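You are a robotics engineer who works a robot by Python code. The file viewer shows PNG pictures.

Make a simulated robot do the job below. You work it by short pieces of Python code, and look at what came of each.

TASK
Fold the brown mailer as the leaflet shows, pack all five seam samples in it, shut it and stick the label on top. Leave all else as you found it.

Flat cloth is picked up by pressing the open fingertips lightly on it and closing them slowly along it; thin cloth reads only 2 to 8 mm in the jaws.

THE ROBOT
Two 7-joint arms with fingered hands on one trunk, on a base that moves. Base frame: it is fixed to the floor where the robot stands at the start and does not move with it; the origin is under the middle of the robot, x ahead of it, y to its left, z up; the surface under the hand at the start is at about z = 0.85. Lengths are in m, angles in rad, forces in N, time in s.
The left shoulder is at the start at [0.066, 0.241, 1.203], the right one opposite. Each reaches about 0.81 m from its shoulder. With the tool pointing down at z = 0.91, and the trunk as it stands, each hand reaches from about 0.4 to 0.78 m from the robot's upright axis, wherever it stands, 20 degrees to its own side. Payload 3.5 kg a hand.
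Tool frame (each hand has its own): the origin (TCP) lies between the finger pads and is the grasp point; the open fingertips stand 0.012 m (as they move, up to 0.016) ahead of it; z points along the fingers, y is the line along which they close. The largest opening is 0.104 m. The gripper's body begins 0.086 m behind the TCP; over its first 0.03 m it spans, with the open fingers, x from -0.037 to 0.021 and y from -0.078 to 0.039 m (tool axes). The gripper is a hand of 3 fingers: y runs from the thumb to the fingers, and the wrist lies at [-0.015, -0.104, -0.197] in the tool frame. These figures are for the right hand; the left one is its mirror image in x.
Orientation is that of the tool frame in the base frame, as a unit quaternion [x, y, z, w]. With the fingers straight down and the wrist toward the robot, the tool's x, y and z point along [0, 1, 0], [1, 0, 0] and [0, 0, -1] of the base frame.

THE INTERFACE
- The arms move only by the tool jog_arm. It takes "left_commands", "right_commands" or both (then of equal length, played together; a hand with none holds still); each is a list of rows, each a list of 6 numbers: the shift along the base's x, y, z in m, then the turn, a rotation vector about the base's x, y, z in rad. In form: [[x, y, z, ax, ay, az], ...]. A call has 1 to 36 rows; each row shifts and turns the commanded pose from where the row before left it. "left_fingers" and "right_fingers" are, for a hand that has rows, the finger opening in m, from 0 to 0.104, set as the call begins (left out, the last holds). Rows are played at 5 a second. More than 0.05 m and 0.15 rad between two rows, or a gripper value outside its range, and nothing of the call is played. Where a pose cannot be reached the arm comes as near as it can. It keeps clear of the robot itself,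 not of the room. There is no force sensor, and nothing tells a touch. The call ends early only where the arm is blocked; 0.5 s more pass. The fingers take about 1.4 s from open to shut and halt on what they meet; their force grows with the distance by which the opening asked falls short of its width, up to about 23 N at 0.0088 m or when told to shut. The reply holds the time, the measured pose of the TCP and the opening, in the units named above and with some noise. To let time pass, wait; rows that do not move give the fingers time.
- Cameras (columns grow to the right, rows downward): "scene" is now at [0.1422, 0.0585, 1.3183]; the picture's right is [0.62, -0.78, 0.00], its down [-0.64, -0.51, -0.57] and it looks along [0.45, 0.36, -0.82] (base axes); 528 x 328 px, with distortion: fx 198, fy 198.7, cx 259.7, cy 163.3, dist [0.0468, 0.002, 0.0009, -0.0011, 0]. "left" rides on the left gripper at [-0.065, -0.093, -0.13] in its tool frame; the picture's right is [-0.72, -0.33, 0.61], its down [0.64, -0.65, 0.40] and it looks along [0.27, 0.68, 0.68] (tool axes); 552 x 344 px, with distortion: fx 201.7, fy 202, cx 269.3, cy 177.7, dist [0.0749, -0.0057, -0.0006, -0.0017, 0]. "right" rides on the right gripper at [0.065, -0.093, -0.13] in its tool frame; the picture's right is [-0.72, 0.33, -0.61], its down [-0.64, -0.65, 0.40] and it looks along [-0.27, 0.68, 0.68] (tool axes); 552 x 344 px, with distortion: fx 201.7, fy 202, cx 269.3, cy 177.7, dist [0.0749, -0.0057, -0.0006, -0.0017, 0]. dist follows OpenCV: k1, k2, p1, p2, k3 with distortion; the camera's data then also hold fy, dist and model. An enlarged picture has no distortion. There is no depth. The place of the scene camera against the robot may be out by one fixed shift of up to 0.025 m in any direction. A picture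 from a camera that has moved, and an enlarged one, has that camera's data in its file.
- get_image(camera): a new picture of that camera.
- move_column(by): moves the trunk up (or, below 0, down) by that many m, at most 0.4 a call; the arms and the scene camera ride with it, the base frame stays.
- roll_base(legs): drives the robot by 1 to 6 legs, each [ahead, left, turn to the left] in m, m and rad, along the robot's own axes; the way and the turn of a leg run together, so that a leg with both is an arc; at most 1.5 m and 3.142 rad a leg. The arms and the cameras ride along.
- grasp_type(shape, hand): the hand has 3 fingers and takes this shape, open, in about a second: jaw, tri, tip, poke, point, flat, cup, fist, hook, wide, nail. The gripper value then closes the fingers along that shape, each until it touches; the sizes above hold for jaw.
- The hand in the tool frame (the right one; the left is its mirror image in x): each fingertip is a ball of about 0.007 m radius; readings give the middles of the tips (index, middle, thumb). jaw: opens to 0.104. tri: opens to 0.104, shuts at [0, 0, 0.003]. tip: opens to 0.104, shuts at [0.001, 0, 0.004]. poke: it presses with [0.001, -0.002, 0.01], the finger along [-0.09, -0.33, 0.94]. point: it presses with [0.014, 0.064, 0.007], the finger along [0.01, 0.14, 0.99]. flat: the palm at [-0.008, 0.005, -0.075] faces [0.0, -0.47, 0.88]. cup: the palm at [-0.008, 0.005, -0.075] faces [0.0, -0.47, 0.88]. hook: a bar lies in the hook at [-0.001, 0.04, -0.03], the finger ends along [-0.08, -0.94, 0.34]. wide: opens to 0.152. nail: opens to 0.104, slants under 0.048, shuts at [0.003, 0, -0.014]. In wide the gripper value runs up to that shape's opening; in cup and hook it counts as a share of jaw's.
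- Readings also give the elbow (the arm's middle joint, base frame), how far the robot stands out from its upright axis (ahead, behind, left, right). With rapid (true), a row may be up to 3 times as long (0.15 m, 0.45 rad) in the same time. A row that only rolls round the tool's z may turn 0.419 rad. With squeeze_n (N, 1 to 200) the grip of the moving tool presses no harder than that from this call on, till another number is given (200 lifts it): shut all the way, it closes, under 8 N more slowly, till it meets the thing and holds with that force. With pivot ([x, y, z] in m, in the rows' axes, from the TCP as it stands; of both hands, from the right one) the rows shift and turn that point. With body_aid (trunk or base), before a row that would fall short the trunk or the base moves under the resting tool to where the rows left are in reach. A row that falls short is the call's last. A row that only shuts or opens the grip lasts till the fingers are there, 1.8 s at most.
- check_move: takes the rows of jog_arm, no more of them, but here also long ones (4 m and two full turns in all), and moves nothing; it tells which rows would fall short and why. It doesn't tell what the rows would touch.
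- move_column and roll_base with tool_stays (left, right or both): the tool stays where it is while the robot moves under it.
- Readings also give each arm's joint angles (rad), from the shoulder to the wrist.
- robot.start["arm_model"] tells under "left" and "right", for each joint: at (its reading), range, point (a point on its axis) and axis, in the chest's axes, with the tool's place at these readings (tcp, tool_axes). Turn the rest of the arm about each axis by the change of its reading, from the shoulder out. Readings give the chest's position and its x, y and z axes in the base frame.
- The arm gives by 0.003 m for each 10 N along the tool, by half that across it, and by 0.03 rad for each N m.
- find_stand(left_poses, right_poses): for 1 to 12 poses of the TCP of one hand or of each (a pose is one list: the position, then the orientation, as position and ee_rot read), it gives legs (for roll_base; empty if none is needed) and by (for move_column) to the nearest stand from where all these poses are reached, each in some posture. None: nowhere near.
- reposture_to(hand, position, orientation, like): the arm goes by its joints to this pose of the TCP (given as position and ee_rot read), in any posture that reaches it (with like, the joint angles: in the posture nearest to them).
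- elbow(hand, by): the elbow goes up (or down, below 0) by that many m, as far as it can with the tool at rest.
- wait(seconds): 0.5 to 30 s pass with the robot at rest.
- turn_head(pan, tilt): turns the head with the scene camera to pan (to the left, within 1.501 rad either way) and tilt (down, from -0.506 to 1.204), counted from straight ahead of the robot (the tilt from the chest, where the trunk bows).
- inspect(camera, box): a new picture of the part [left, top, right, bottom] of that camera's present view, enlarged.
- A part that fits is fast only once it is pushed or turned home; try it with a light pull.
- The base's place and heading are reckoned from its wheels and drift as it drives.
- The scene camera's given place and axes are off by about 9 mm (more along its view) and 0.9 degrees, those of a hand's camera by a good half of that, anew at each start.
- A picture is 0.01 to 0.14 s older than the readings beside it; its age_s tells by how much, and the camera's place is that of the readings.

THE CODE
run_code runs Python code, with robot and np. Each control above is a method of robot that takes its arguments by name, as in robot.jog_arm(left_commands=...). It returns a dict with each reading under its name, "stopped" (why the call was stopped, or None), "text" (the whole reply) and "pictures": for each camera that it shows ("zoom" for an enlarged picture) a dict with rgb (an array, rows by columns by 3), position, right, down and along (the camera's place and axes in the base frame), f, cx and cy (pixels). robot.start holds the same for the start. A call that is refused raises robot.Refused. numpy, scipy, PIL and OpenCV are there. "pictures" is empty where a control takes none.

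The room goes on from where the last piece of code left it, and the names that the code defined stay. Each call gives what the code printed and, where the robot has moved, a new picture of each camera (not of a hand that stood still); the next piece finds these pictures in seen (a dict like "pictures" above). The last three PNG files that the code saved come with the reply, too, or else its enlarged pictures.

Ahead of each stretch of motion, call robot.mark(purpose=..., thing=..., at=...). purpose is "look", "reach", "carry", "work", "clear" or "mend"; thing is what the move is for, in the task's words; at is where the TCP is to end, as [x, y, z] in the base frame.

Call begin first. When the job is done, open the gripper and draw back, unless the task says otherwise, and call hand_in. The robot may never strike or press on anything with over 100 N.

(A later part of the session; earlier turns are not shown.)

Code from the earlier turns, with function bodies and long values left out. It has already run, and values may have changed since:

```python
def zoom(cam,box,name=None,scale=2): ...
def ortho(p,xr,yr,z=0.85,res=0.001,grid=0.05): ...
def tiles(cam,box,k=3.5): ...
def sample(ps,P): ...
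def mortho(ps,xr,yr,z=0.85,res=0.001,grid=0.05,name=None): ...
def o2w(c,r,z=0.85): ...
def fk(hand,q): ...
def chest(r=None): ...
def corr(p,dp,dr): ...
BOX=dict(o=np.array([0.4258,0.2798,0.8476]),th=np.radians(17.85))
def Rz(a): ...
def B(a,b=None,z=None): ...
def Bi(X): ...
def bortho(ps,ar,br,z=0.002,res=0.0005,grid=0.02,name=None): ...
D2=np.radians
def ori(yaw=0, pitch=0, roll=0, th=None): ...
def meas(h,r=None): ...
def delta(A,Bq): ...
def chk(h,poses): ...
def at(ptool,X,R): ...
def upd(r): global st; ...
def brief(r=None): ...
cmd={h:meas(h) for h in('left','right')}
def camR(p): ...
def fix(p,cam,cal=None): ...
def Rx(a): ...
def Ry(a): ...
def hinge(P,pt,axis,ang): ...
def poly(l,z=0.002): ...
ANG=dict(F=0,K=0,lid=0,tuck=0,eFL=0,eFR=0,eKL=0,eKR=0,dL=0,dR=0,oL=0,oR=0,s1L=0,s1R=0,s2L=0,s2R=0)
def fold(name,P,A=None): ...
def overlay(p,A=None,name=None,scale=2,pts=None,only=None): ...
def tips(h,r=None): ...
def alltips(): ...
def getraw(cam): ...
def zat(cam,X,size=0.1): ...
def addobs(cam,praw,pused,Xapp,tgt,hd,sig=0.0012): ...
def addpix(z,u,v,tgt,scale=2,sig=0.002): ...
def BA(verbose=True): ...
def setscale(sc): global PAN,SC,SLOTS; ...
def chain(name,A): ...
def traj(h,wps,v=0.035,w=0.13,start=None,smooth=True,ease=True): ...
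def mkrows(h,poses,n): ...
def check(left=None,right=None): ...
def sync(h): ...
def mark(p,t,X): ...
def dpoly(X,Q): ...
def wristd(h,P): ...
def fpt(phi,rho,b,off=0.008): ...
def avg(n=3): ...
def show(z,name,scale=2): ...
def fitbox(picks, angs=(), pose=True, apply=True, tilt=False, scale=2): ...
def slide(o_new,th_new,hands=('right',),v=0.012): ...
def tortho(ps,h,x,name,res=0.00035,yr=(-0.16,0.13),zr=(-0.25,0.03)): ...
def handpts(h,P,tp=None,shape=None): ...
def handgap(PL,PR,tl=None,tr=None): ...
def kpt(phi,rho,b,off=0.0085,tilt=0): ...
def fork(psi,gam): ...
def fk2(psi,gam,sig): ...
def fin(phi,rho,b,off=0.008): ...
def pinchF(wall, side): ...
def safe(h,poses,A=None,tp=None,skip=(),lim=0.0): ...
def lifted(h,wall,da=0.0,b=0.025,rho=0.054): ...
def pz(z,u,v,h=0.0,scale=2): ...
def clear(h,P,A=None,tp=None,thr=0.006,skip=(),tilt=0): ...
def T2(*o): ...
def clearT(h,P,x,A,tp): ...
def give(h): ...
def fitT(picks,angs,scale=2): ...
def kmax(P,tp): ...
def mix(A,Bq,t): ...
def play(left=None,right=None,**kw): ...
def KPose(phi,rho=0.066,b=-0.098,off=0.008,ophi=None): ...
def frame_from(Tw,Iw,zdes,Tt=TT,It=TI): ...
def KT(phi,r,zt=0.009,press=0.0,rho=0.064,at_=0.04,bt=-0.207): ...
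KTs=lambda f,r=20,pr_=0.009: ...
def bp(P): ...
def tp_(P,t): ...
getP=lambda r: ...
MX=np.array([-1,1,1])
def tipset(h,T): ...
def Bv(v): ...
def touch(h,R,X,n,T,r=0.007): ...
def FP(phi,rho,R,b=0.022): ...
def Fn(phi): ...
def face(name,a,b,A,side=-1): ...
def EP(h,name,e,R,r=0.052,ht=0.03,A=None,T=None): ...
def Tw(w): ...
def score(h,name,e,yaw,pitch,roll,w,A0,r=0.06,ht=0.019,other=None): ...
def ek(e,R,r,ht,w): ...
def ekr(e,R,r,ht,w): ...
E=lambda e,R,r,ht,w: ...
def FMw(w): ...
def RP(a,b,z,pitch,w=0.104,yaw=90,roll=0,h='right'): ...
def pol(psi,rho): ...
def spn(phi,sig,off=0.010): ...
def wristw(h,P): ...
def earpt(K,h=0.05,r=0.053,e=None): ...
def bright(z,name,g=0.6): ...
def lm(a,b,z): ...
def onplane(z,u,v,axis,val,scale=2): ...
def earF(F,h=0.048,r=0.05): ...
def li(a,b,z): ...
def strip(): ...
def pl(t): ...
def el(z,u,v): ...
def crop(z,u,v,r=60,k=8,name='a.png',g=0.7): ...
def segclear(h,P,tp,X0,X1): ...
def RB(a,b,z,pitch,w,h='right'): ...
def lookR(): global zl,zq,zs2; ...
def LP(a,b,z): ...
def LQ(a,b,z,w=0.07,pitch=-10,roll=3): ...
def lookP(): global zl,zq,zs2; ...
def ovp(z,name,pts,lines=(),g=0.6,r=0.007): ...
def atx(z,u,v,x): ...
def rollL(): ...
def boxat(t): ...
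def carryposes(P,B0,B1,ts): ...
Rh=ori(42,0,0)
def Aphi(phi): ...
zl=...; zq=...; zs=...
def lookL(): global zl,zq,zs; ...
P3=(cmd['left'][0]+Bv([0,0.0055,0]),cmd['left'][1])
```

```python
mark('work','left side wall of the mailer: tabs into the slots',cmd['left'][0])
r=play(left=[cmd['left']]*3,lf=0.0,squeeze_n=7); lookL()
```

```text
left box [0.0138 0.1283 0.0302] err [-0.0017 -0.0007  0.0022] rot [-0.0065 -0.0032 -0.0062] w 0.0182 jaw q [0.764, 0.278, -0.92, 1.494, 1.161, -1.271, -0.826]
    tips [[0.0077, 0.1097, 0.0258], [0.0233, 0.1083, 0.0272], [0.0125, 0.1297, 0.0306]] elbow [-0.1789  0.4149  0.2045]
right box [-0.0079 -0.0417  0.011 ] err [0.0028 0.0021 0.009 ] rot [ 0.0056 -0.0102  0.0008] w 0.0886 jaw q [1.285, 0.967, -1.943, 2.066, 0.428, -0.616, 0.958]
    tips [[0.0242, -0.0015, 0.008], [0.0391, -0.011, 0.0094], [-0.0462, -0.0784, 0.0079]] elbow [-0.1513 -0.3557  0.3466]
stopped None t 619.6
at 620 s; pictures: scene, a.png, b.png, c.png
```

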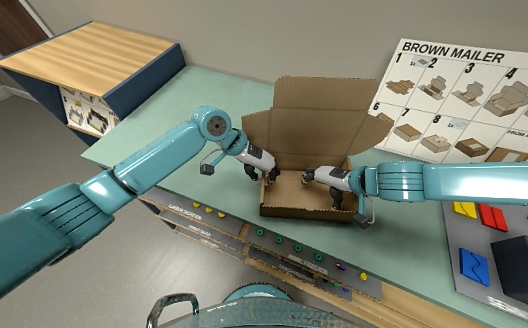

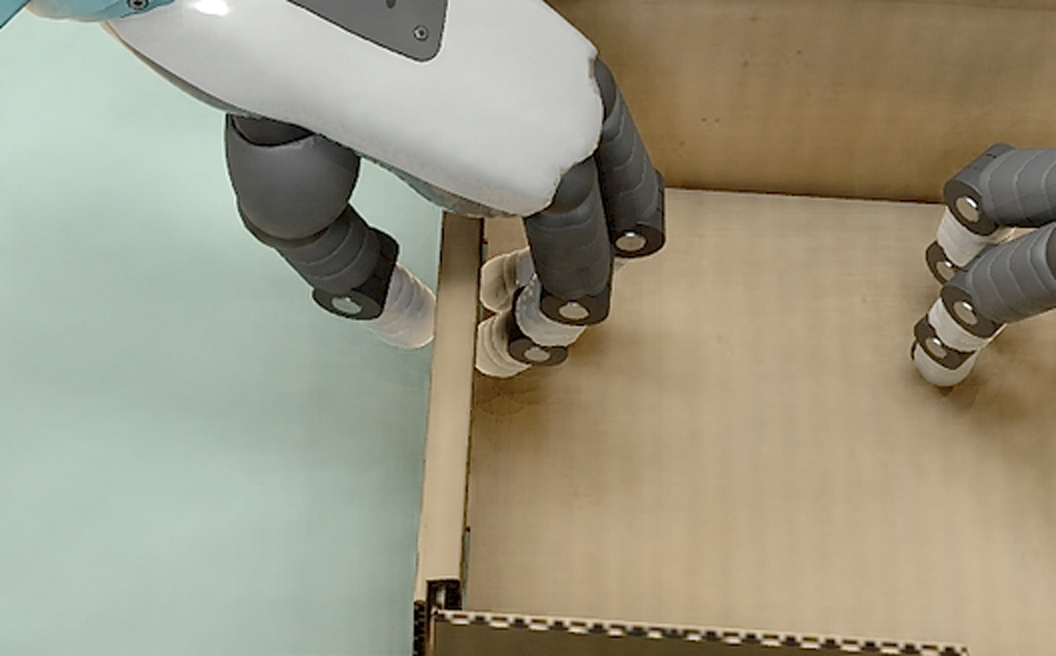

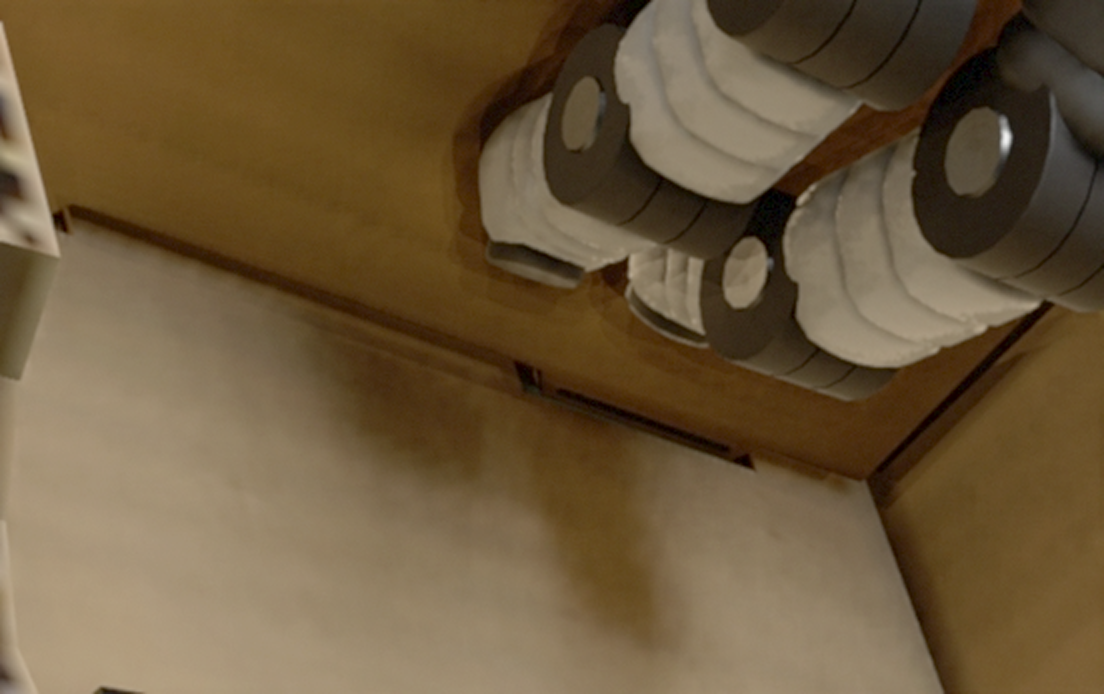

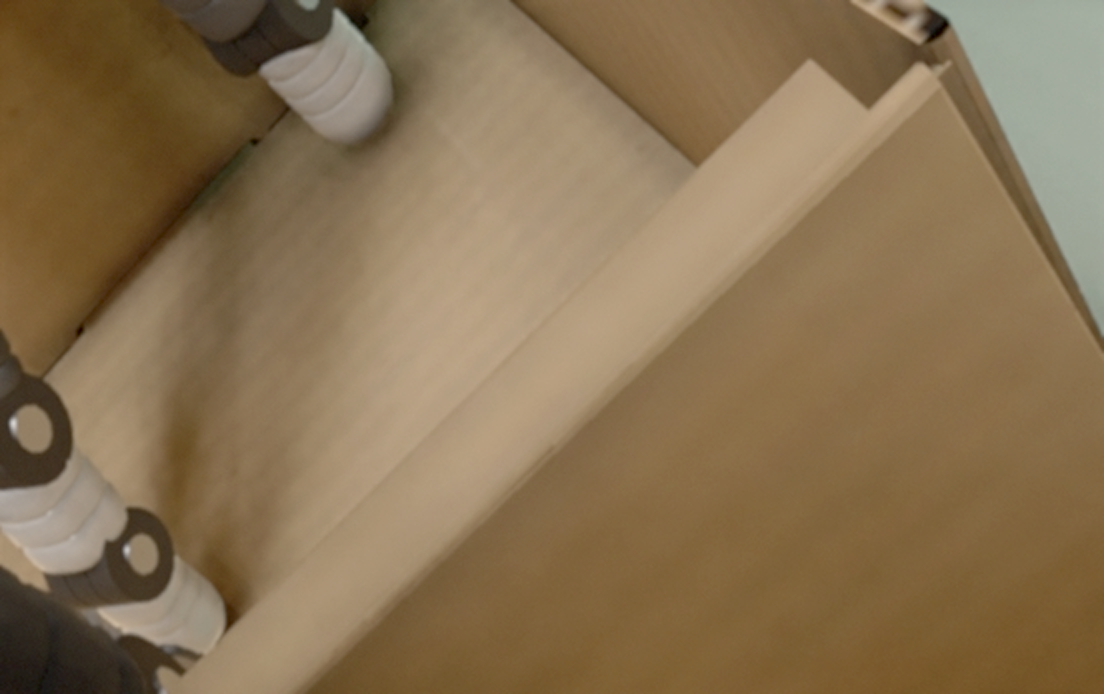

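```python
print(T2((zs,459,580),(zl,810,60)),T2((zs,430,580),(zl,870,107)))
for u,v in[(810,60),(500,335),(215,650)]: print(onplane(zl,u,v,2,0.082))
for u,v in[(459,580),(471,400),(482,225)]: print(onplane(zs,u,v,2,0.082))
def RQ(a,b,z,w=0.07,pitch=-10,roll=-3): return at(np.array([-0.0025,0.007+w/2,0.004]),B(a,b,z),ori(90,pitch,roll))
ANG.update(s1L=82,s2L=98)
wps=[(B(-0.01,-0.043,0.04),Rh),(B(-0.018,-0.02,0.10),ori(58,-3,0)),RQ(-0.042,0.08,0.108),RQ(-0.047,0.1145,0.094)]
PR=traj('right',wps,v=[0.025,0.03,0.03,0.018]); print(len(PR),check(right=PR))
tp=Tw(0.07)
for P in PR: print(Bi(P[0]).round(3),clear('right',P,tp=tp,thr=0.005),handgap(cmd['left'],P,None,tp)[0],round(wristd('right',P),3))
```

```text
(array([-0.0748,  0.1147,  0.0815]), [0.0002, 0.0002]) (array([-0.0748,  0.1206,  0.0799]), [0.0006, 0.0006])
[-0.0748  0.1157  0.082 ]
[-0.0476  0.1129  0.082 ]
[-0.0163  0.116   0.082 ]
[-0.0748  0.1145  0.082 ]
[-0.0347  0.1144  0.082 ]
[0.0082 0.1145 0.082 ]
right: every row is in reach
12 True
[-0.01  -0.044  0.013] {} 0.078 0.346
[-0.01  -0.043  0.036] {} 0.077 0.332
[-0.011 -0.038  0.065] {} 0.076 0.323
[-0.016 -0.026  0.093] {} 0.066 0.316
[-0.02  -0.014  0.104] {} 0.055 0.318
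[-0.026 -0.003  0.11 ] {} 0.046 0.32
[-0.033  0.01   0.115] {} 0.038 0.322
[-0.039  0.023  0.118] {} 0.029 0.327
[-0.044  0.036  0.119] {} 0.026 0.334
[-0.047  0.05   0.117] {} 0.023 0.338
[-0.049  0.066  0.11 ] {} 0.021 0.344
[-0.05   0.074  0.105] {} 0.021 0.348
at 620 s; pictures: scene
```

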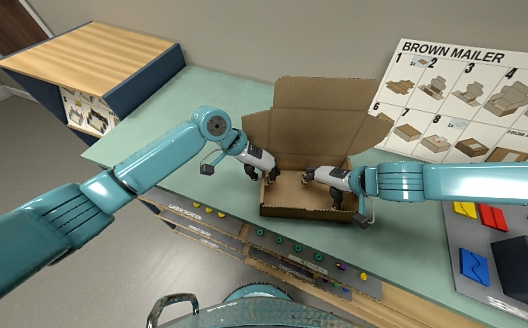

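```python
wps[-1]=RQ(-0.047,0.1135,0.094)
PR=traj('right',wps,v=[0.025,0.03,0.03,0.018])
mark('reach','top of the left side wall',PR[-1][0])
r=play(right=PR,rf=0.07)
def lookQ():
    global zs,zq,zl
    tr=tips('right'); RG=[[B(-0.0748,0.1147,0.0815),B(0.0,0.1147,0.0815)]]
    zs=zat('scene',B(-0.04,0.11,0.08),0.08); ovp(zs,'a.png',tr[:2],RG)
    zq=zat('right',B(-0.045,0.114,0.05),0.12); ovp(zq,'b.png',tr[:2],RG,g=0.5)
    zl=zat('left',B(-0.05,0.116,0.085),0.07); ovp(zl,'c.png',tr[:2],RG,g=0.5)
lookQ()
```

```text
left box [0.0157 0.1302 0.0293] err [0.0002 0.0012 0.0013] rot [-0.0003 -0.002  -0.0023] w 0.0173 jaw q [0.766, 0.281, -0.92, 1.499, 1.162, -1.274, -0.822]
    tips [[0.009, 0.1119, 0.0263], [0.0265, 0.1108, 0.0265], [0.0153, 0.1341, 0.0293]] elbow [-0.1767  0.4196  0.2026]
right box [-0.0495  0.0729  0.1046] err [ 0.0006  0.     -0.0005] rot [-0.0047 -0.002   0.0015] w 0.0718 jaw q [1.77, 0.52, -2.08, 2.07, 1.33, -0.663, 0.105]
    tips [[-0.0553, 0.1131, 0.0924], [-0.0377, 0.1141, 0.0931], [-0.0499, 0.0299, 0.1087]] elbow [-0.0605 -0.2462  0.4391]
stopped None t 622.6
at 623 s; pictures: scene, right, a.png, b.png, c.png
```

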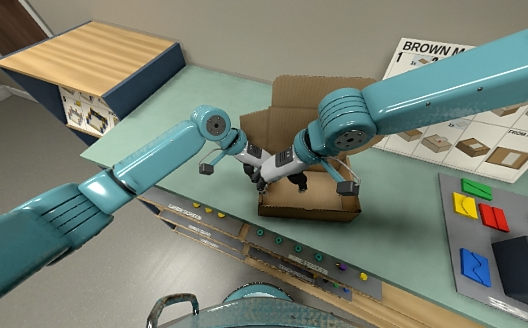

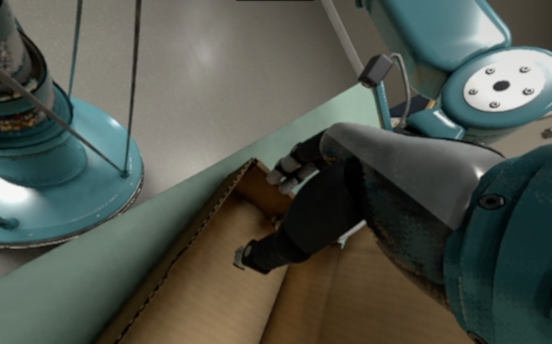

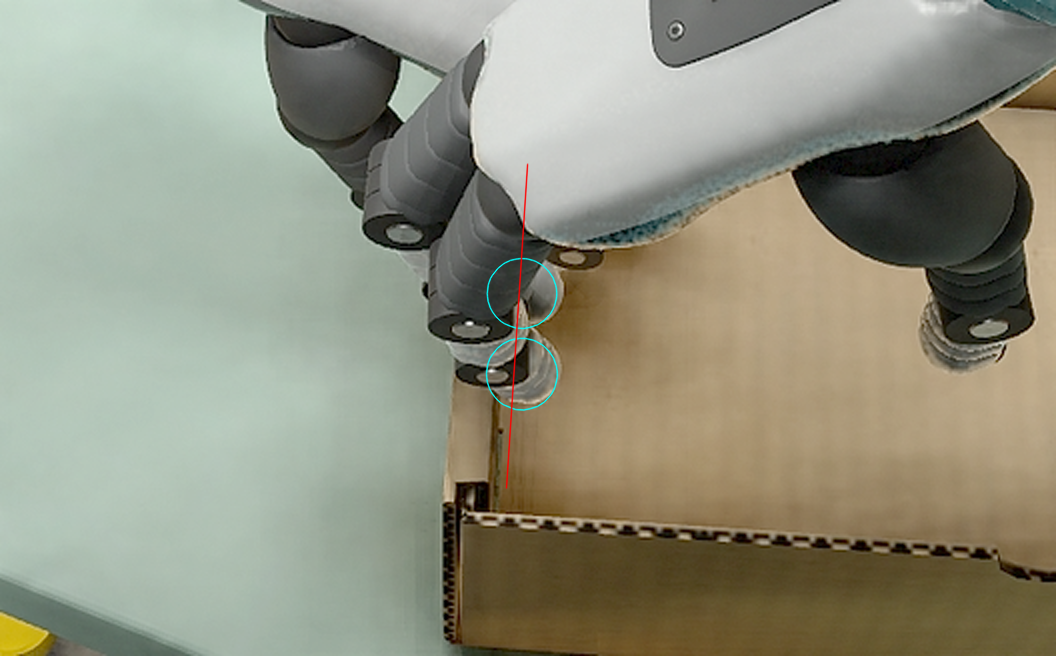

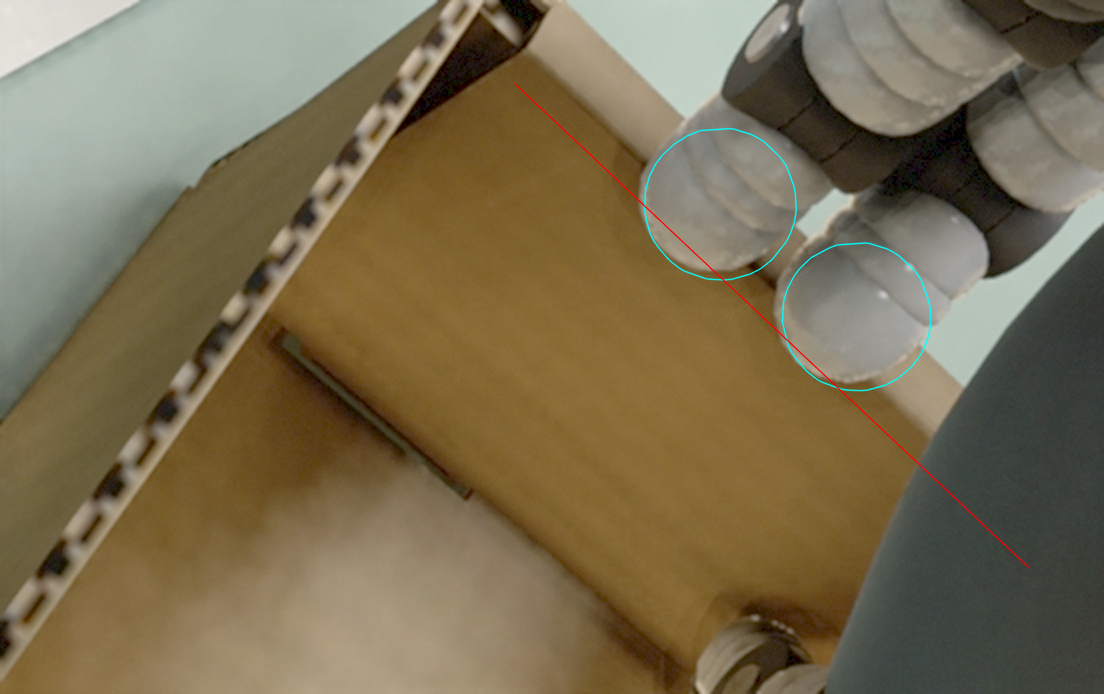

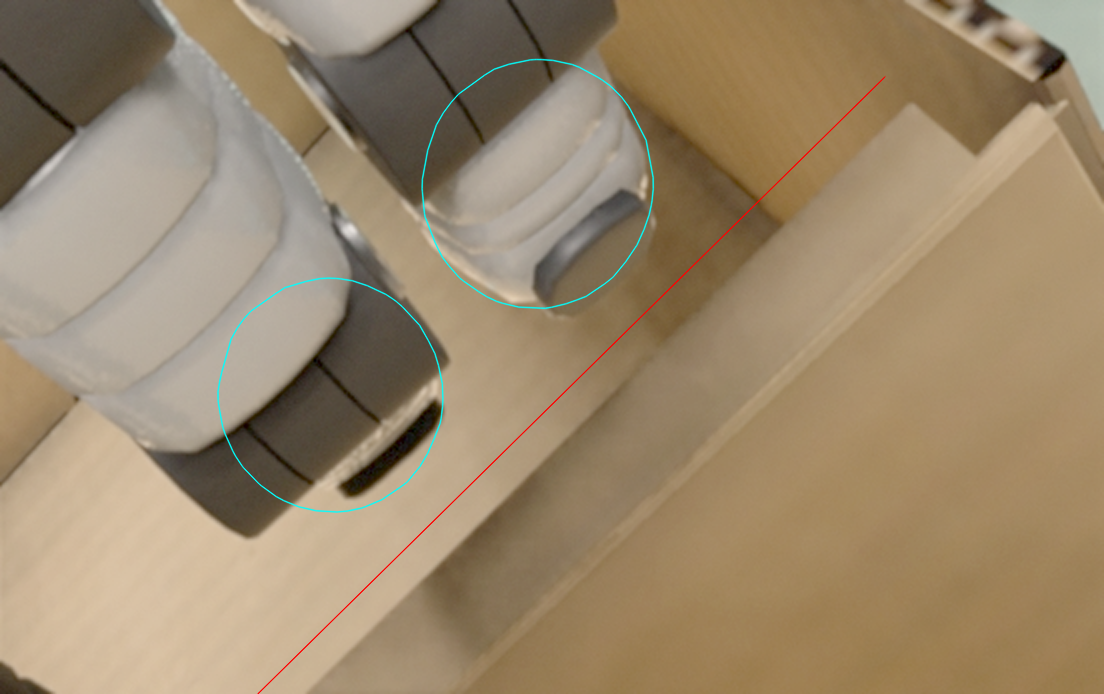

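```python
wps=[RQ(-0.047,0.1176,0.0905),RQ(-0.047,0.1176,0.086),RQ(-0.047,0.1155,0.0745)]
PR=traj('right',wps,v=0.004)
mark('work','left side wall of the mailer: top down, tabs home',PR[-1][0])
r=play(right=PR); lookQ()
```

```text
left box [0.0154 0.1298 0.0287] err [-0.0001  0.0008  0.0007] rot [-0.002   0.0003 -0.0023] w 0.0158 jaw q [0.766, 0.283, -0.918, 1.501, 1.162, -1.276, -0.822]
    tips [[0.0108, 0.1131, 0.0271], [0.0266, 0.1118, 0.0263], [0.0159, 0.1334, 0.0277]] elbow [-0.1792  0.4207  0.2037]
right box [-0.0505  0.0742  0.0878] err [-0.0005 -0.0006  0.0022] rot [ 0.0155 -0.0031 -0.0022] w 0.0719 jaw q [1.723, 0.518, -2.089, 2.049, 1.272, -0.635, 0.119]
    tips [[-0.056, 0.1178, 0.077], [-0.0385, 0.1134, 0.078], [-0.0511, 0.0312, 0.091]] elbow [-0.0614 -0.2457  0.4293]
stopped None t 624.5
at 625 s; pictures: scene, right, a.png, b.png, c.png
```

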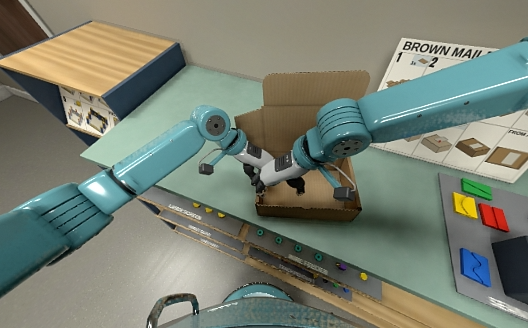

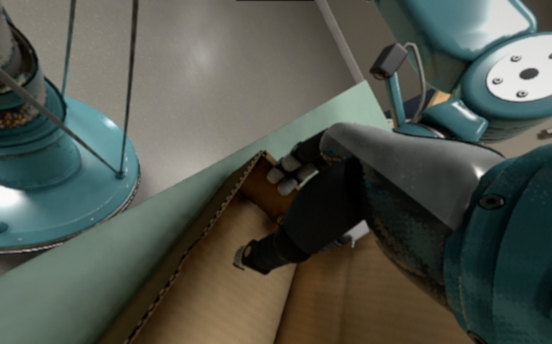

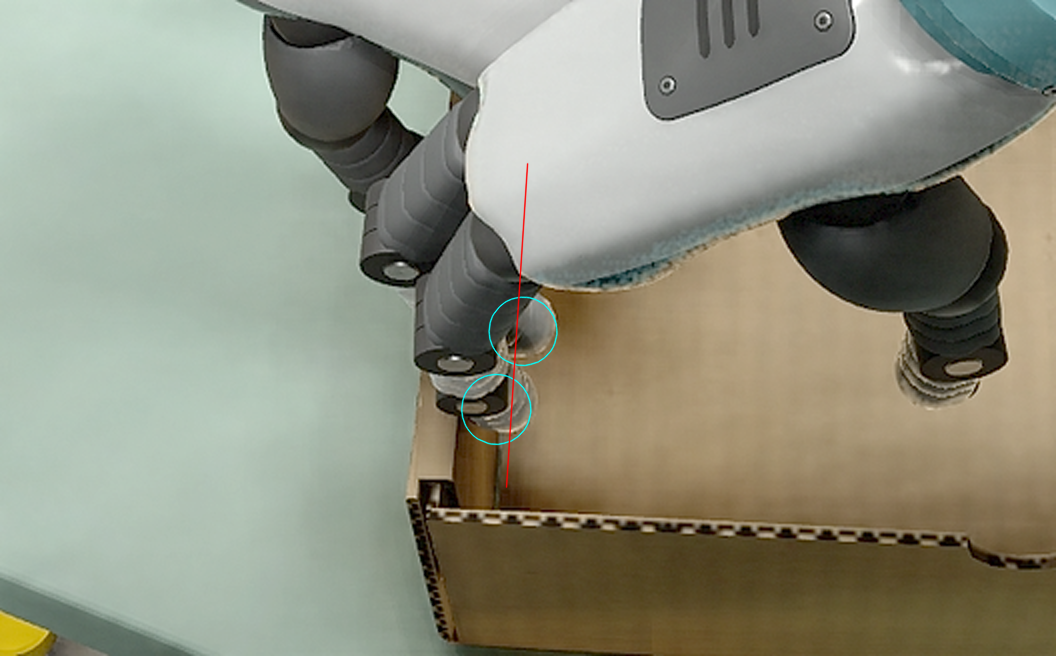

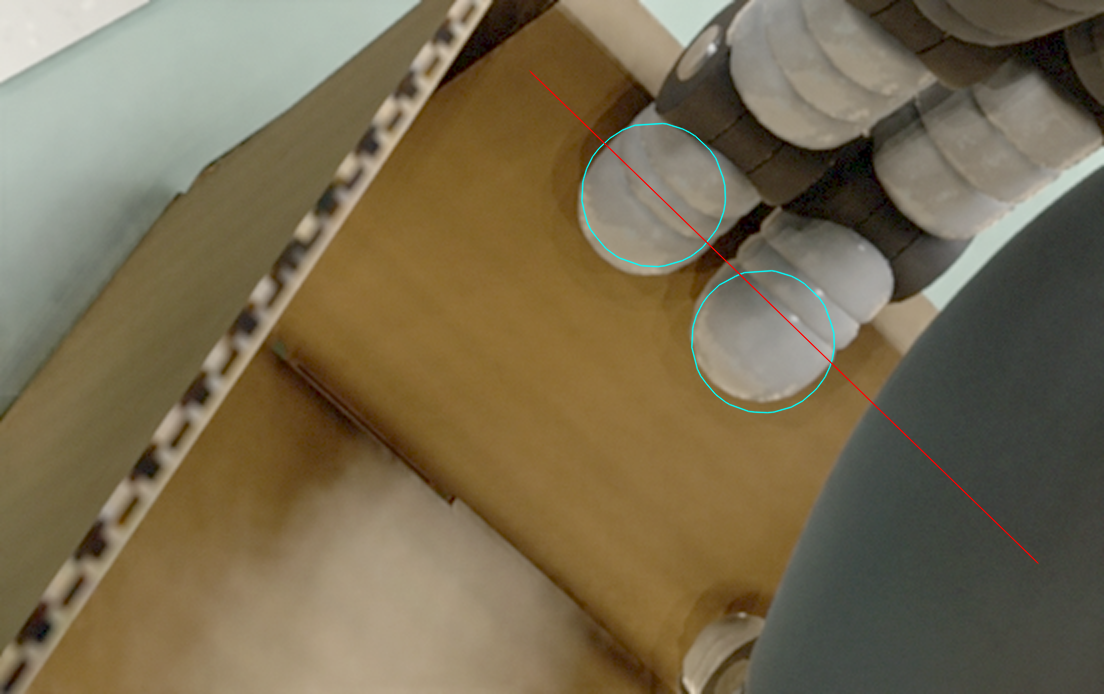

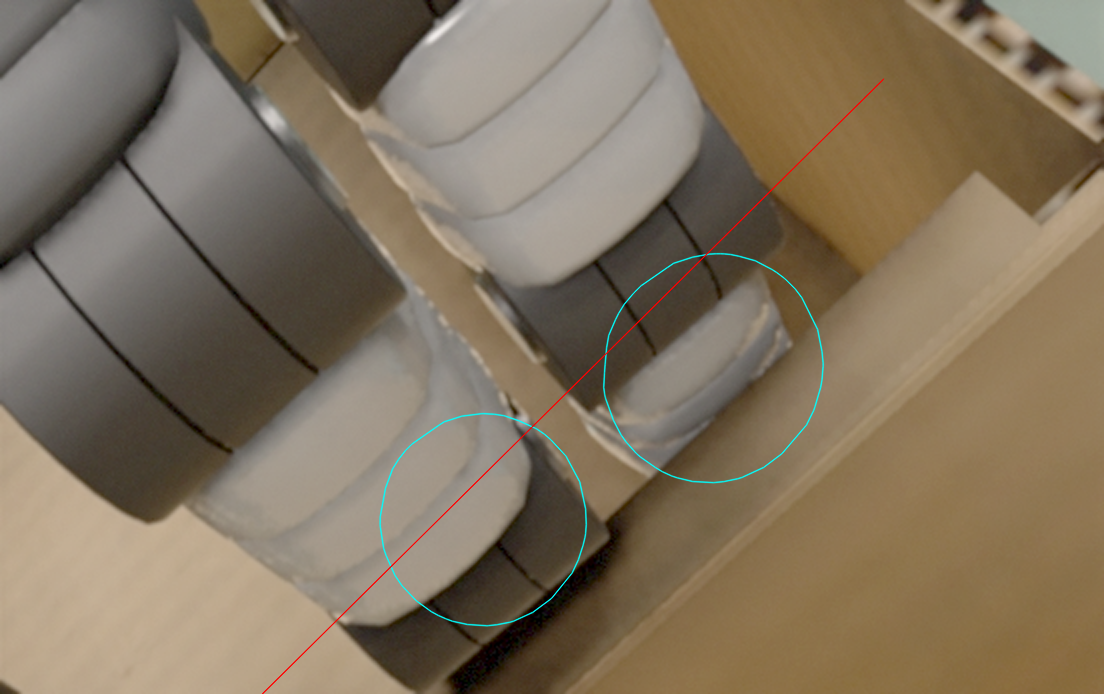

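```python
wps=[RQ(-0.047,0.111,0.082),RQ(-0.047,0.111,0.097)]
PR=traj('right',wps,v=0.005)
mark('mend','mailer: let it settle',PR[-1][0])
r=play(right=PR); lookQ()
```

```text
left box [0.0157 0.1292 0.0287] err [0.0002 0.0002 0.0007] rot [-0.0003 -0.002  -0.0023] w 0.0151 jaw q [0.764, 0.279, -0.92, 1.487, 1.162, -1.269, -0.831]
    tips [[0.0098, 0.1112, 0.0245], [0.027, 0.1102, 0.0264], [0.0159, 0.1321, 0.028]] elbow [-0.1808  0.4195  0.2079]
right box [-0.0499  0.0698  0.1074] err [ 0.0002 -0.0006 -0.0007] rot [-0.0024 -0.0007 -0.0026] w 0.0715 jaw q [1.775, 0.529, -2.086, 2.073, 1.339, -0.658, 0.096]
    tips [[-0.0555, 0.1097, 0.096], [-0.0379, 0.1092, 0.0966], [-0.0505, 0.0268, 0.1114]] elbow [-0.0686 -0.2496  0.4418]
stopped None t 626.4
at 626 s; pictures: scene, right, a.png, b.png, c.png
```

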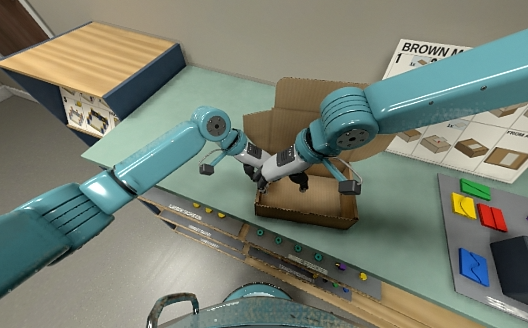

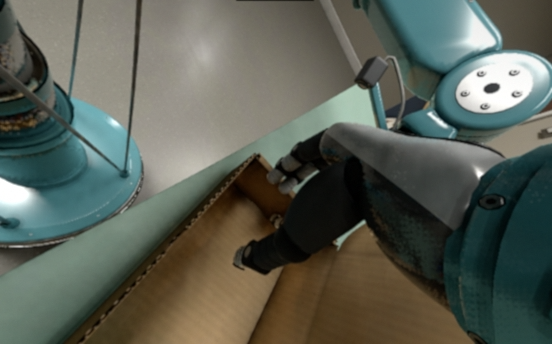

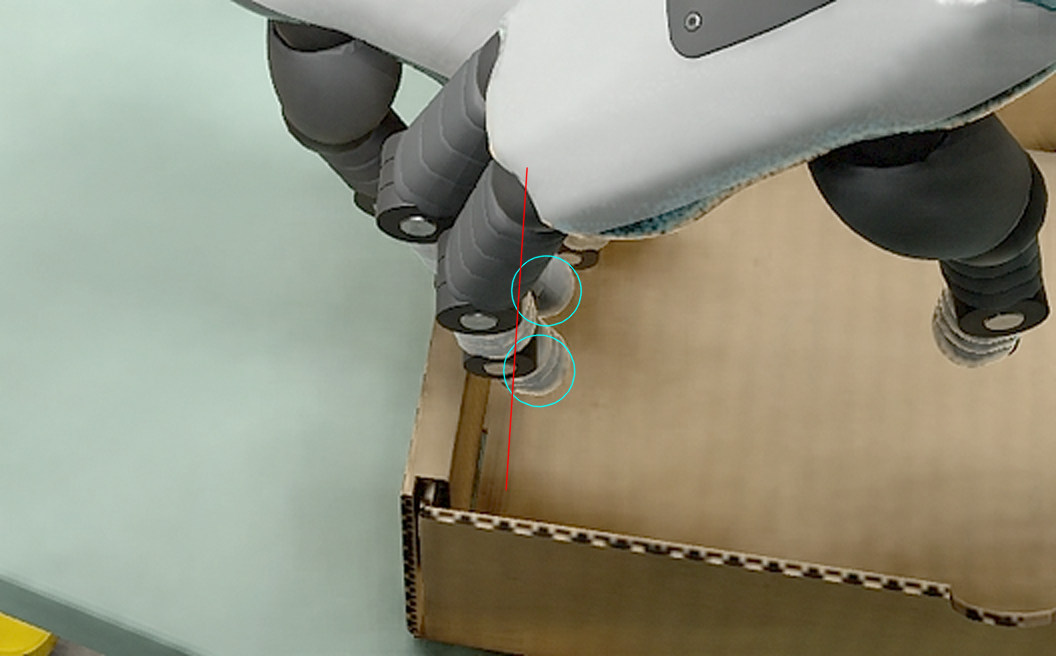

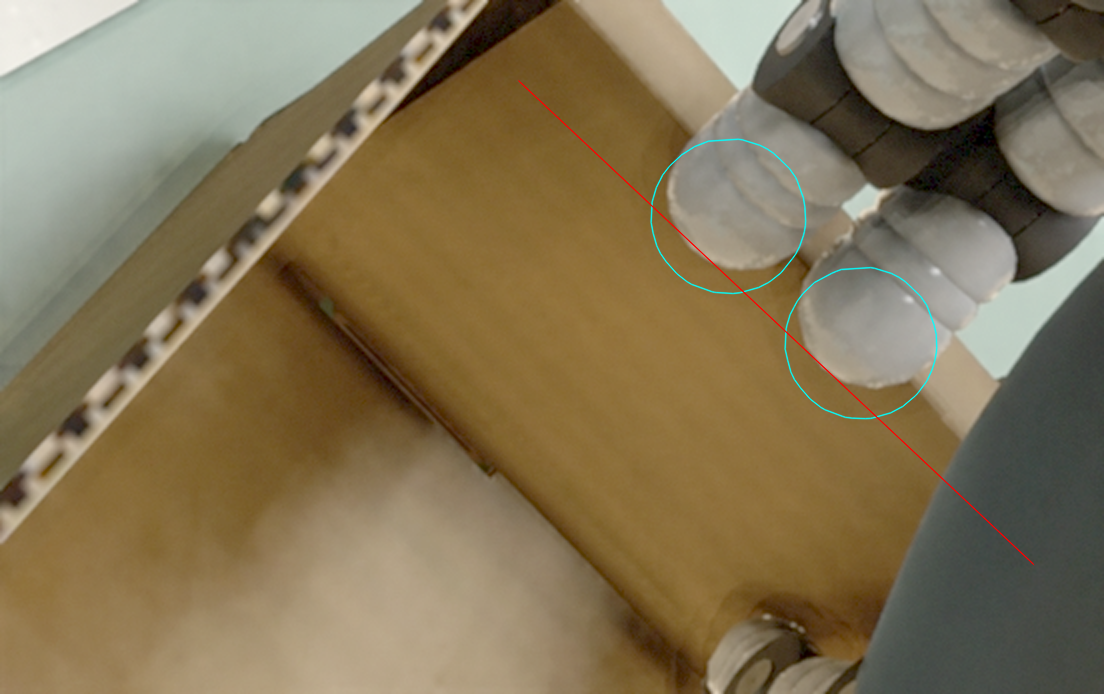

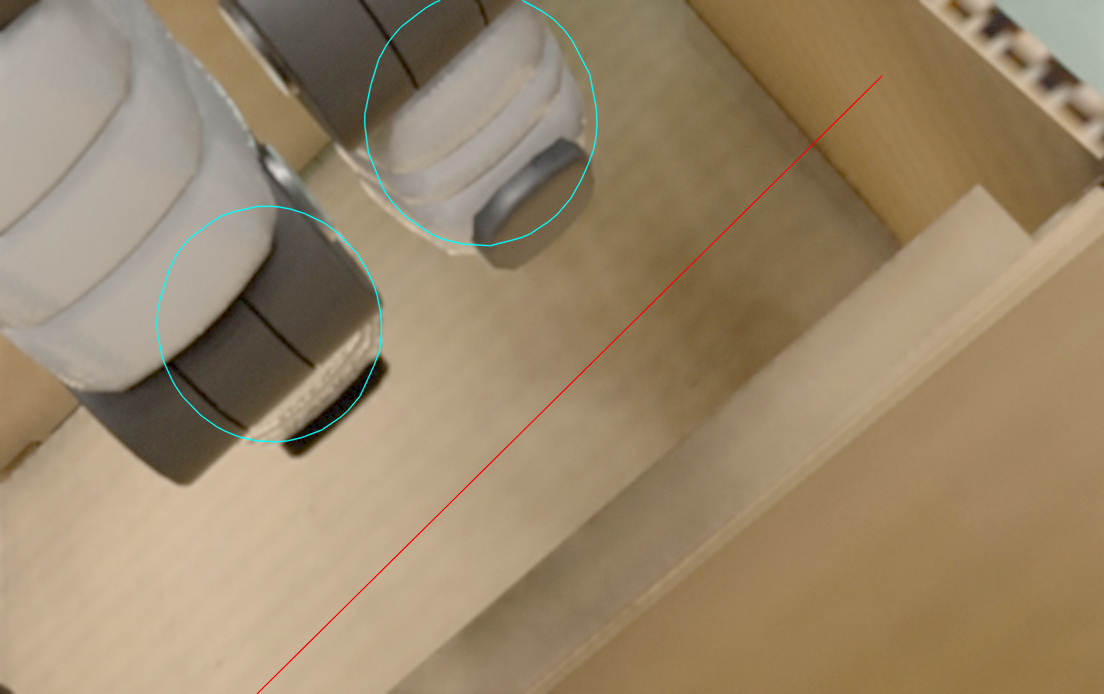

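```python
print(T2((zs,448,478),(zl,980,185)),T2((zs,418,478),(zl,1032,240)))
zs=zat('scene',B(0,0.0,0.05),0.42); show(zs,'a.png')
z6=zoom('scene',[355,95,470,170]); show(z6,'b.png')
```

```text
(array([-0.0731,  0.1266,  0.08  ]), [0.0006, 0.0006]) (array([-0.0728,  0.1324,  0.0791]), [0.0003, 0.0003])
at 626 s; pictures: a.png, b.png
```

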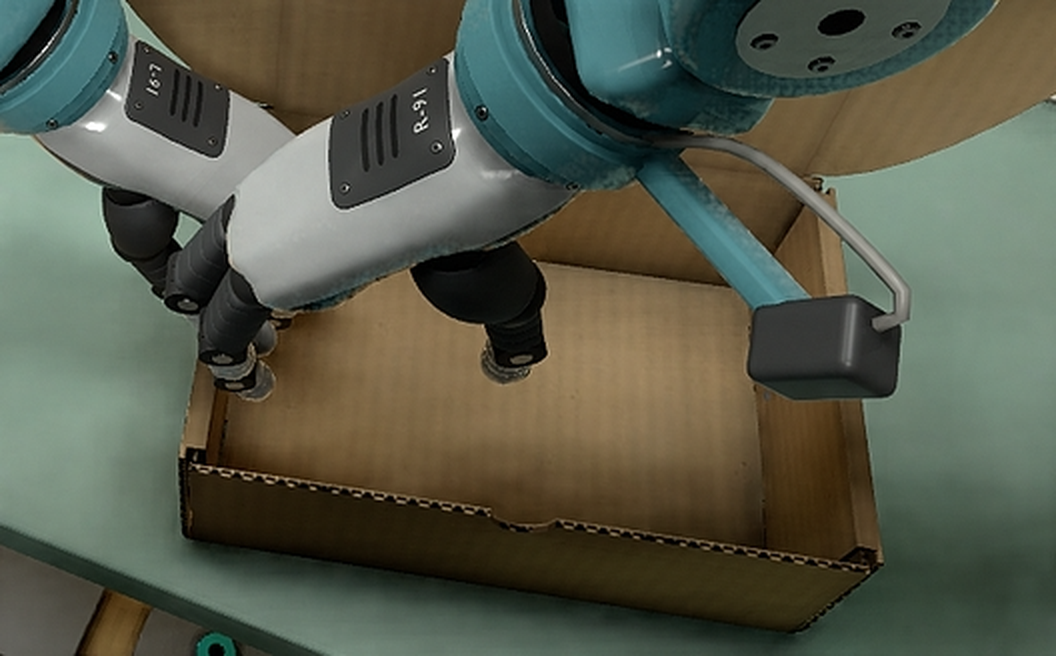

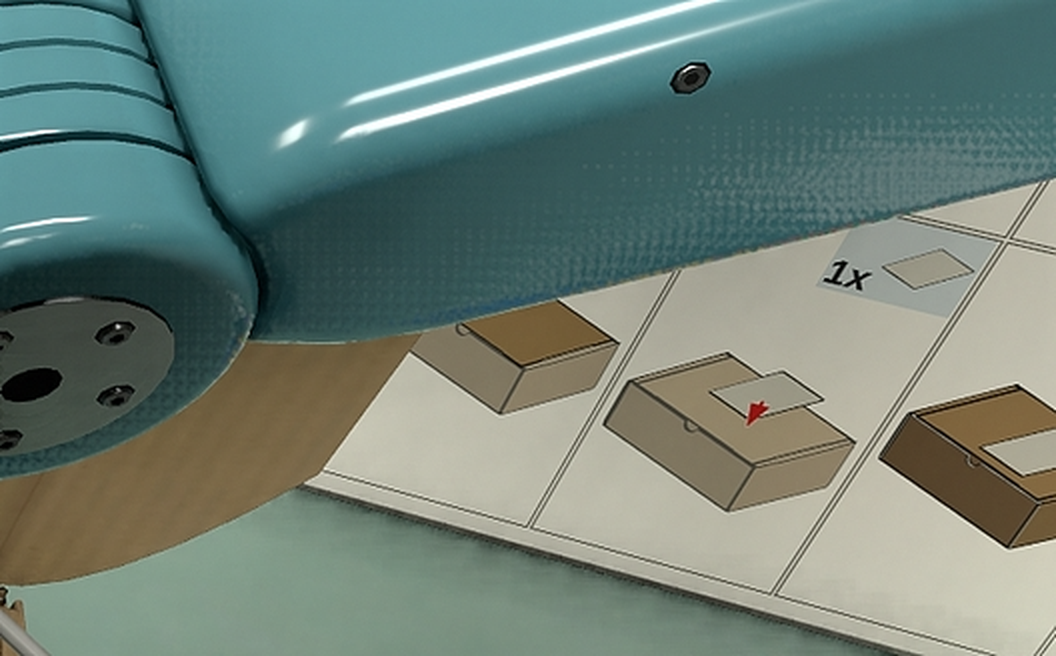

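```python
ANG.update(s1L=88,s2L=92,eFL=90,eKL=90)
picks=[(zs,193,464,'F',-155.5,116.5),(zs,872,567,'F',-155.5,-116.5),(zs,187,537,'oL',-78.5,120),(zs,795,632,'oR',-78.5,-120),(zs,820,180,'K',155.5,-116.5),(zs,493,510,'F',-155.5,11),(zs,556,520,'F',-155.5,-11),(zs,881,564,'oR',-78.5,-199),(zs,181,458,'oL',-78.5,199)]
fitbox(picks,angs=('F','K'),tilt=True,apply=False)
fitbox(picks,angs=('F','K')); print(BOX,np.degrees(BOX['th']))
zs=zat('scene',B(0.05,0.0,0.14),0.6); overlay(zs,name='a.png')
print(robot.start['arm_model']['left'])
```

```text
move [-0.0093  0.0098] turn -4.74 [ 0.0016  0.0044 -0.0023] {'F': 87.3, 'K': 85.9} res mm [0.8 0.3 0.7 0.3 0.9 0.2 0.3 0.7 1.3]
move [-0.0089  0.0092] turn -4.87  {'F': 87.3, 'K': 85.5} res mm [0.6 0.6 0.6 0.4 0.7 0.4 0.2 1.  1.5]
{'o': array([0.3952, 0.1555, 0.8514]), 'th': np.float64(0.18611711911050555)} 10.663725420165607
{'at': [-0.46251, 0.77283, 0.95138, 2.43508, 1.12923, -1.51512, 0.15324], 'range': [[-1.15192, 2.96706], [-0.40143, 2.56563], [-2.56563, 2.56563], [0.03491, 2.51327], [-2.86234, 2.86234], [-2.00713, 2.00713], [-3.00197, 3.00197]], 'point': [[0.02, 0.1735, 0.0], [0.02, 0.2405, 0.0], [-0.0089, 0.3037, -0.058], [-0.0541, 0.4678, -0.1861], [0.0232, 0.48, -0.1347], [0.1642, 0.4511, -0.0118], [0.2026, 0.4511, -0.0511]], 'axis': [[0.0, -1.0, 0.0], [0.8949, 0.0, -0.4462], [0.3195, -0.6981, 0.6407], [0.5478, -0.4157, -0.726], [-0.745, 0.1525, -0.6494], [-0.1101, -0.9883, -0.1058], [-0.6984, 0.0012, 0.7157]], 'slides': [False, False, False, False, False, False, False], 'tcp': [0.2928, 0.4358, -0.1941], 'tool_axes': [[0.0008, 1.0, -0.0008], [0.9919, -0.0007, 0.127], [0.127, -0.0009, -0.9919]]}
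at 626 s; pictures: a.png
```

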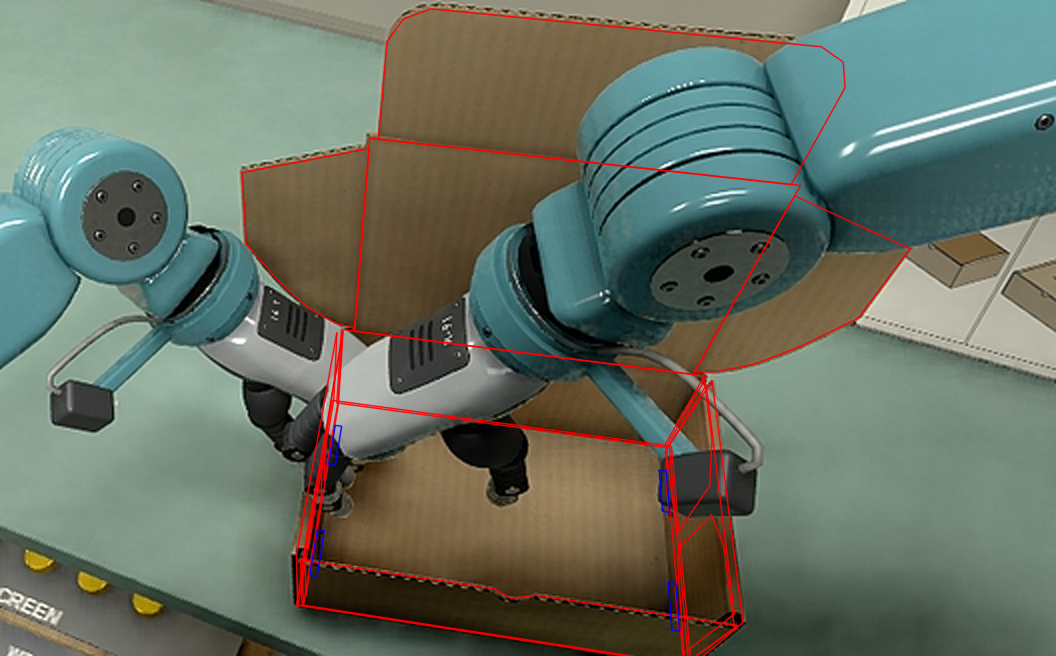

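```python
def frame(name,a,b,A):
    Q=B(fold(name,np.array([[a,b,0.001],[a+0.01,b,0.001],[a,b+0.01,0.001],[a,b,0.011]]),A)); return Q[0],(Q[1]-Q[0])/0.01,(Q[2]-Q[0])/0.01,(Q[3]-Q[0])/0.01
def TK(th,thh=None,kap=30,r=0.05,b=0.082,back=0.0,h='left',A=None):
    s=1 if h=='left' else -1; A=dict(A or {}); thh=8+0.8*th if thh is None else thh
    X,_,_,_=frame('tuck',0.3021+r,s*b,dict(A,tuck=th)); _,t,eb,ni=frame('tuck',0.3021+r,s*b,dict(A,tuck=thh))
    y=-ni; z=-np.cos(D2(kap))*eb*s-np.sin(D2(kap))*t; R=np.stack([np.cross(y,z),y,z],1)
    return at(np.array([0,0,0.003+back]),X,R)
WD=0.0455
def DF(th,gam,r=0.051,hh=0.088,h='left',da=0.0,db=0.0,tilt=0,A=None,w=WD):
    s=1 if h=='left' else -1
    C,up,eb,ni=frame('lid',0.1538+hh,s*0.1068,dict(A or {})); ea=-ni; eo=eb*s; S,Cs=np.sin(D2(th)),np.cos(D2(th))
    X=C+ea*(-r*S+0.008*Cs+da)+eo*(r*Cs+0.008*S+db)
    g=D2(gam); y=ea*np.cos(g)+eo*np.sin(g); z=ea*np.sin(g)-eo*np.cos(g)
    z=z*np.cos(D2(tilt))-up*np.sin(D2(tilt)); R=np.stack([np.cross(y,z),y,z],1)
    return at(Tw(w)[2],X,R)
def lidc(X,h='left',hh=0.088,A=None):
    s=1 if h=='left' else -1; C,up,eb,ni=frame('lid',0.1538+hh,s*0.1068,dict(A or {})); return np.round(np.atleast_2d(X-C)@np.stack([-ni,eb*s,up],1),4)
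DSEQ=[(0,0),(25,0),(50,0),(75,0),(92,0),(107,7),(122,19),(137,31),(152,44)]
for th,gam in DSEQ:
    P=DF(th,gam); tp=Tw(WD)*MX; T_=(P[1]@tp.T).T+P[0]
    print(th,lidc(T_[:2]).tolist(),clear('left',P,A=dict(dL=th,tuck=45),tp=tp,thr=0.003),round(wristd('left',P),2))
Rh=ori(42,0,0); PH=(B(-0.008,-0.035,0.002),Rh)
TS=[0,15,30,50,70,90,105,117]
for th in TS:
    P=TK(th); tp=Tw(0.002)*MX
    print(th,Bi(P[0]).round(3),Bi(wristw('left',P)).round(3) if 'wristw' in globals() else '',clear('left',P,A=dict(tuck=th),tp=tp,thr=0.004),round(wristd('left',P),2),handgap(P,PH,tp,Tw(0.09))[0])
pre=[(B(0.015,0.13,0.11),ori(-90,0,0)),(B(0.03,0.17,0.22),ori(-55,15,0)),TK(0,back=0.04)]
seqL=pre+[TK(th) for th in TS]+[TK(95,back=0.05),TK(70,back=0.11,thh=50),DF(0,0,db=0.04,da=0.012)]+[DF(*q) for q in DSEQ]
print(chk('left',seqL))
```

```text
0 [[0.068, 0.0495, 0.006], [0.068, 0.0495, -0.011]] {'thumb/dL': -0.007} 0.5
25 [[0.0457, 0.0481, 0.006], [0.0457, 0.0481, -0.011]] {'thumb/dL': -0.001} 0.48
50 [[0.0261, 0.0374, 0.006], [0.0261, 0.0374, -0.011]] {} 0.46
75 [[0.0128, 0.0194, 0.006], [0.0128, 0.0194, -0.011]] {} 0.45
92 [[0.0088, 0.0047, 0.006], [0.0088, 0.0047, -0.011]] {} 0.45
107 [[0.0086, -0.0014, 0.006], [0.0086, -0.0014, -0.011]] {} 0.43
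122 [[0.0097, -0.0021, 0.006], [0.0097, -0.0021, -0.011]] {} 0.4
137 [[0.0116, -0.0022, 0.006], [0.0116, -0.0022, -0.011]] {} 0.39
152 [[0.0132, -0.0007, 0.006], [0.0132, -0.0007, -0.011]] {} 0.4
0 [0.095 0.085 0.277] [-0.016  0.263  0.354] {} 0.39 0.214
15 [0.081 0.085 0.276] [-0.043  0.263  0.329] {} 0.37 0.206
30 [0.069 0.085 0.272] [-0.063  0.263  0.298] {'thumb/tuck': 0.004} 0.36 0.197
50 [0.055 0.085 0.261] [-0.08   0.263  0.25 ] {'thumb/tuck': 0.004} 0.36 0.183
70 [0.045 0.085 0.247] [-0.081  0.263  0.198] {'thumb/tuck': 0.003} 0.39 0.168
90 [0.04  0.085 0.229] [-0.067  0.263  0.148] {'thumb/tuck': 0.003} 0.43 0.153
105 [0.041 0.085 0.216] [-0.047  0.263  0.114] {'thumb/tuck': 0.002} 0.47 0.143
117 [0.045 0.085 0.206] [-0.026  0.263  0.091] {'thumb/tuck': 0.002} 0.5 0.136
every row is in reach
at 626 s; pictures: scene
```

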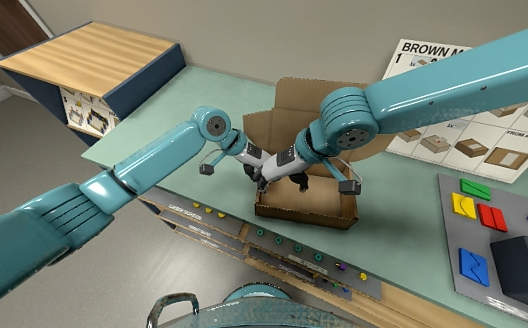

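```python
seqR=[(B(-0.01,-0.035,0.11),Rh),PH,(B(-0.01,-0.035,0.11),Rh),(B(0.0,-0.17,0.17),ori(60,30,0)),DF(0,0,db=0.04,da=0.0,h='right')]+[DF(*q,h='right') for q in DSEQ]
print(chk('right',seqR),[round(wristd('right',P),2) for P in seqR])
for P in seqR[3:7]: print(P[0].round(3),wristw('right',P).round(3),clear('right',P,tp=Tw(WD),thr=0.003))
print(clear('right',PH,tp=Tw(0.09),thr=0.012))
```

```text
every row is in reach [0.28, 0.34, 0.28, 0.32, 0.49, 0.48, 0.46, 0.44, 0.42, 0.42, 0.39, 0.36, 0.33, 0.32]
[ 0.427 -0.012  1.021] [ 0.378 -0.194  1.14 ] {}
[ 0.556 -0.018  1.015] [ 0.49  -0.231  1.006] {}
[0.549 0.021 1.015] [ 0.482 -0.192  1.006] {'thumb/dR': -0.007}
[0.527 0.019 1.016] [ 0.46  -0.194  1.008] {}
{'thumb/base': -0.0, 'finger/base': 0.002, 'thumb/table': 0.003, 'finger/table': 0.005}
at 626 s; pictures: scene
```

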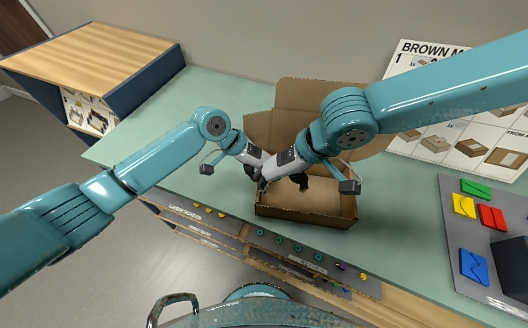

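```python
wps=[(B(-0.035,0.02,0.11),ori(72,-5,0)),(B(-0.012,-0.03,0.075),ori(46,0,0)),(B(-0.008,-0.035,0.04),Rh),(B(-0.008,-0.035,0.017),Rh),(B(-0.008,-0.035,0.001),Rh)]
PR=traj('right',wps,v=[0.03,0.03,0.028,0.02,0.008]); print(len(PR))
print([clear('right',P,tp=Tw(0.09),thr=0.005) for P in PR[:-2]],min(handgap(cmd['left'],P,None,Tw(0.09)) for P in PR))
if check(right=PR):
    mark('reach','base of the mailer (to hold it)',PR[-1][0])
    r=play(right=PR,rf=0.09,show=False)
    mark('clear','left side wall of the mailer',cmd['left'][0])
    P=(cmd['left'][0]+Bv([0,-0.006,0.002]),cmd['left'][1])
    r=play(left=[P]*2,lf=0.036,squeeze_n=200)
    zq=zat('right',B(0.02,0.11,0.01),0.10); bright(zq,'b.png',0.6)
    zs=zat('scene',B(0.05,0.0,0.14),0.6); overlay(zs,name='a.png')
    zl=zat('left',B(0,-0.11,0.005),0.14); bright(zl,'c.png',0.6)
```

```text
13
[{}, {}, {}, {}, {}, {}, {}, {}, {}, {}, {}] (0.01, 'finger', 'finger')
right: every row is in reach
left box [0.0133 0.1184 0.0319] err [-0.0008  0.0029  0.0019] rot [-0.0002 -0.004  -0.0023] w 0.0367 jaw q [0.77, 0.269, -0.923, 1.489, 1.155, -1.272, -0.819]
    tips [[0.0091, 0.093, 0.0277], [0.0262, 0.0944, 0.0279], [0.0107, 0.1438, 0.0289]] elbow [-0.2028  0.3922  0.2065]
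right box [-0.0069 -0.0347  0.0126] err [0.0011 0.0003 0.0116] rot [ 0.0106 -0.022  -0.0064] w 0.0909 jaw q [1.237, 0.916, -1.927, 2.129, 0.269, -0.799, 1.206]
    tips [[0.0276, 0.0042, 0.0098], [0.039, -0.0089, 0.0098], [-0.047, -0.0697, 0.0086]] elbow [-0.1079 -0.3632  0.3321]
stopped None t 631.1
at 631 s; pictures: scene, right, left, b.png, a.png, c.png
```

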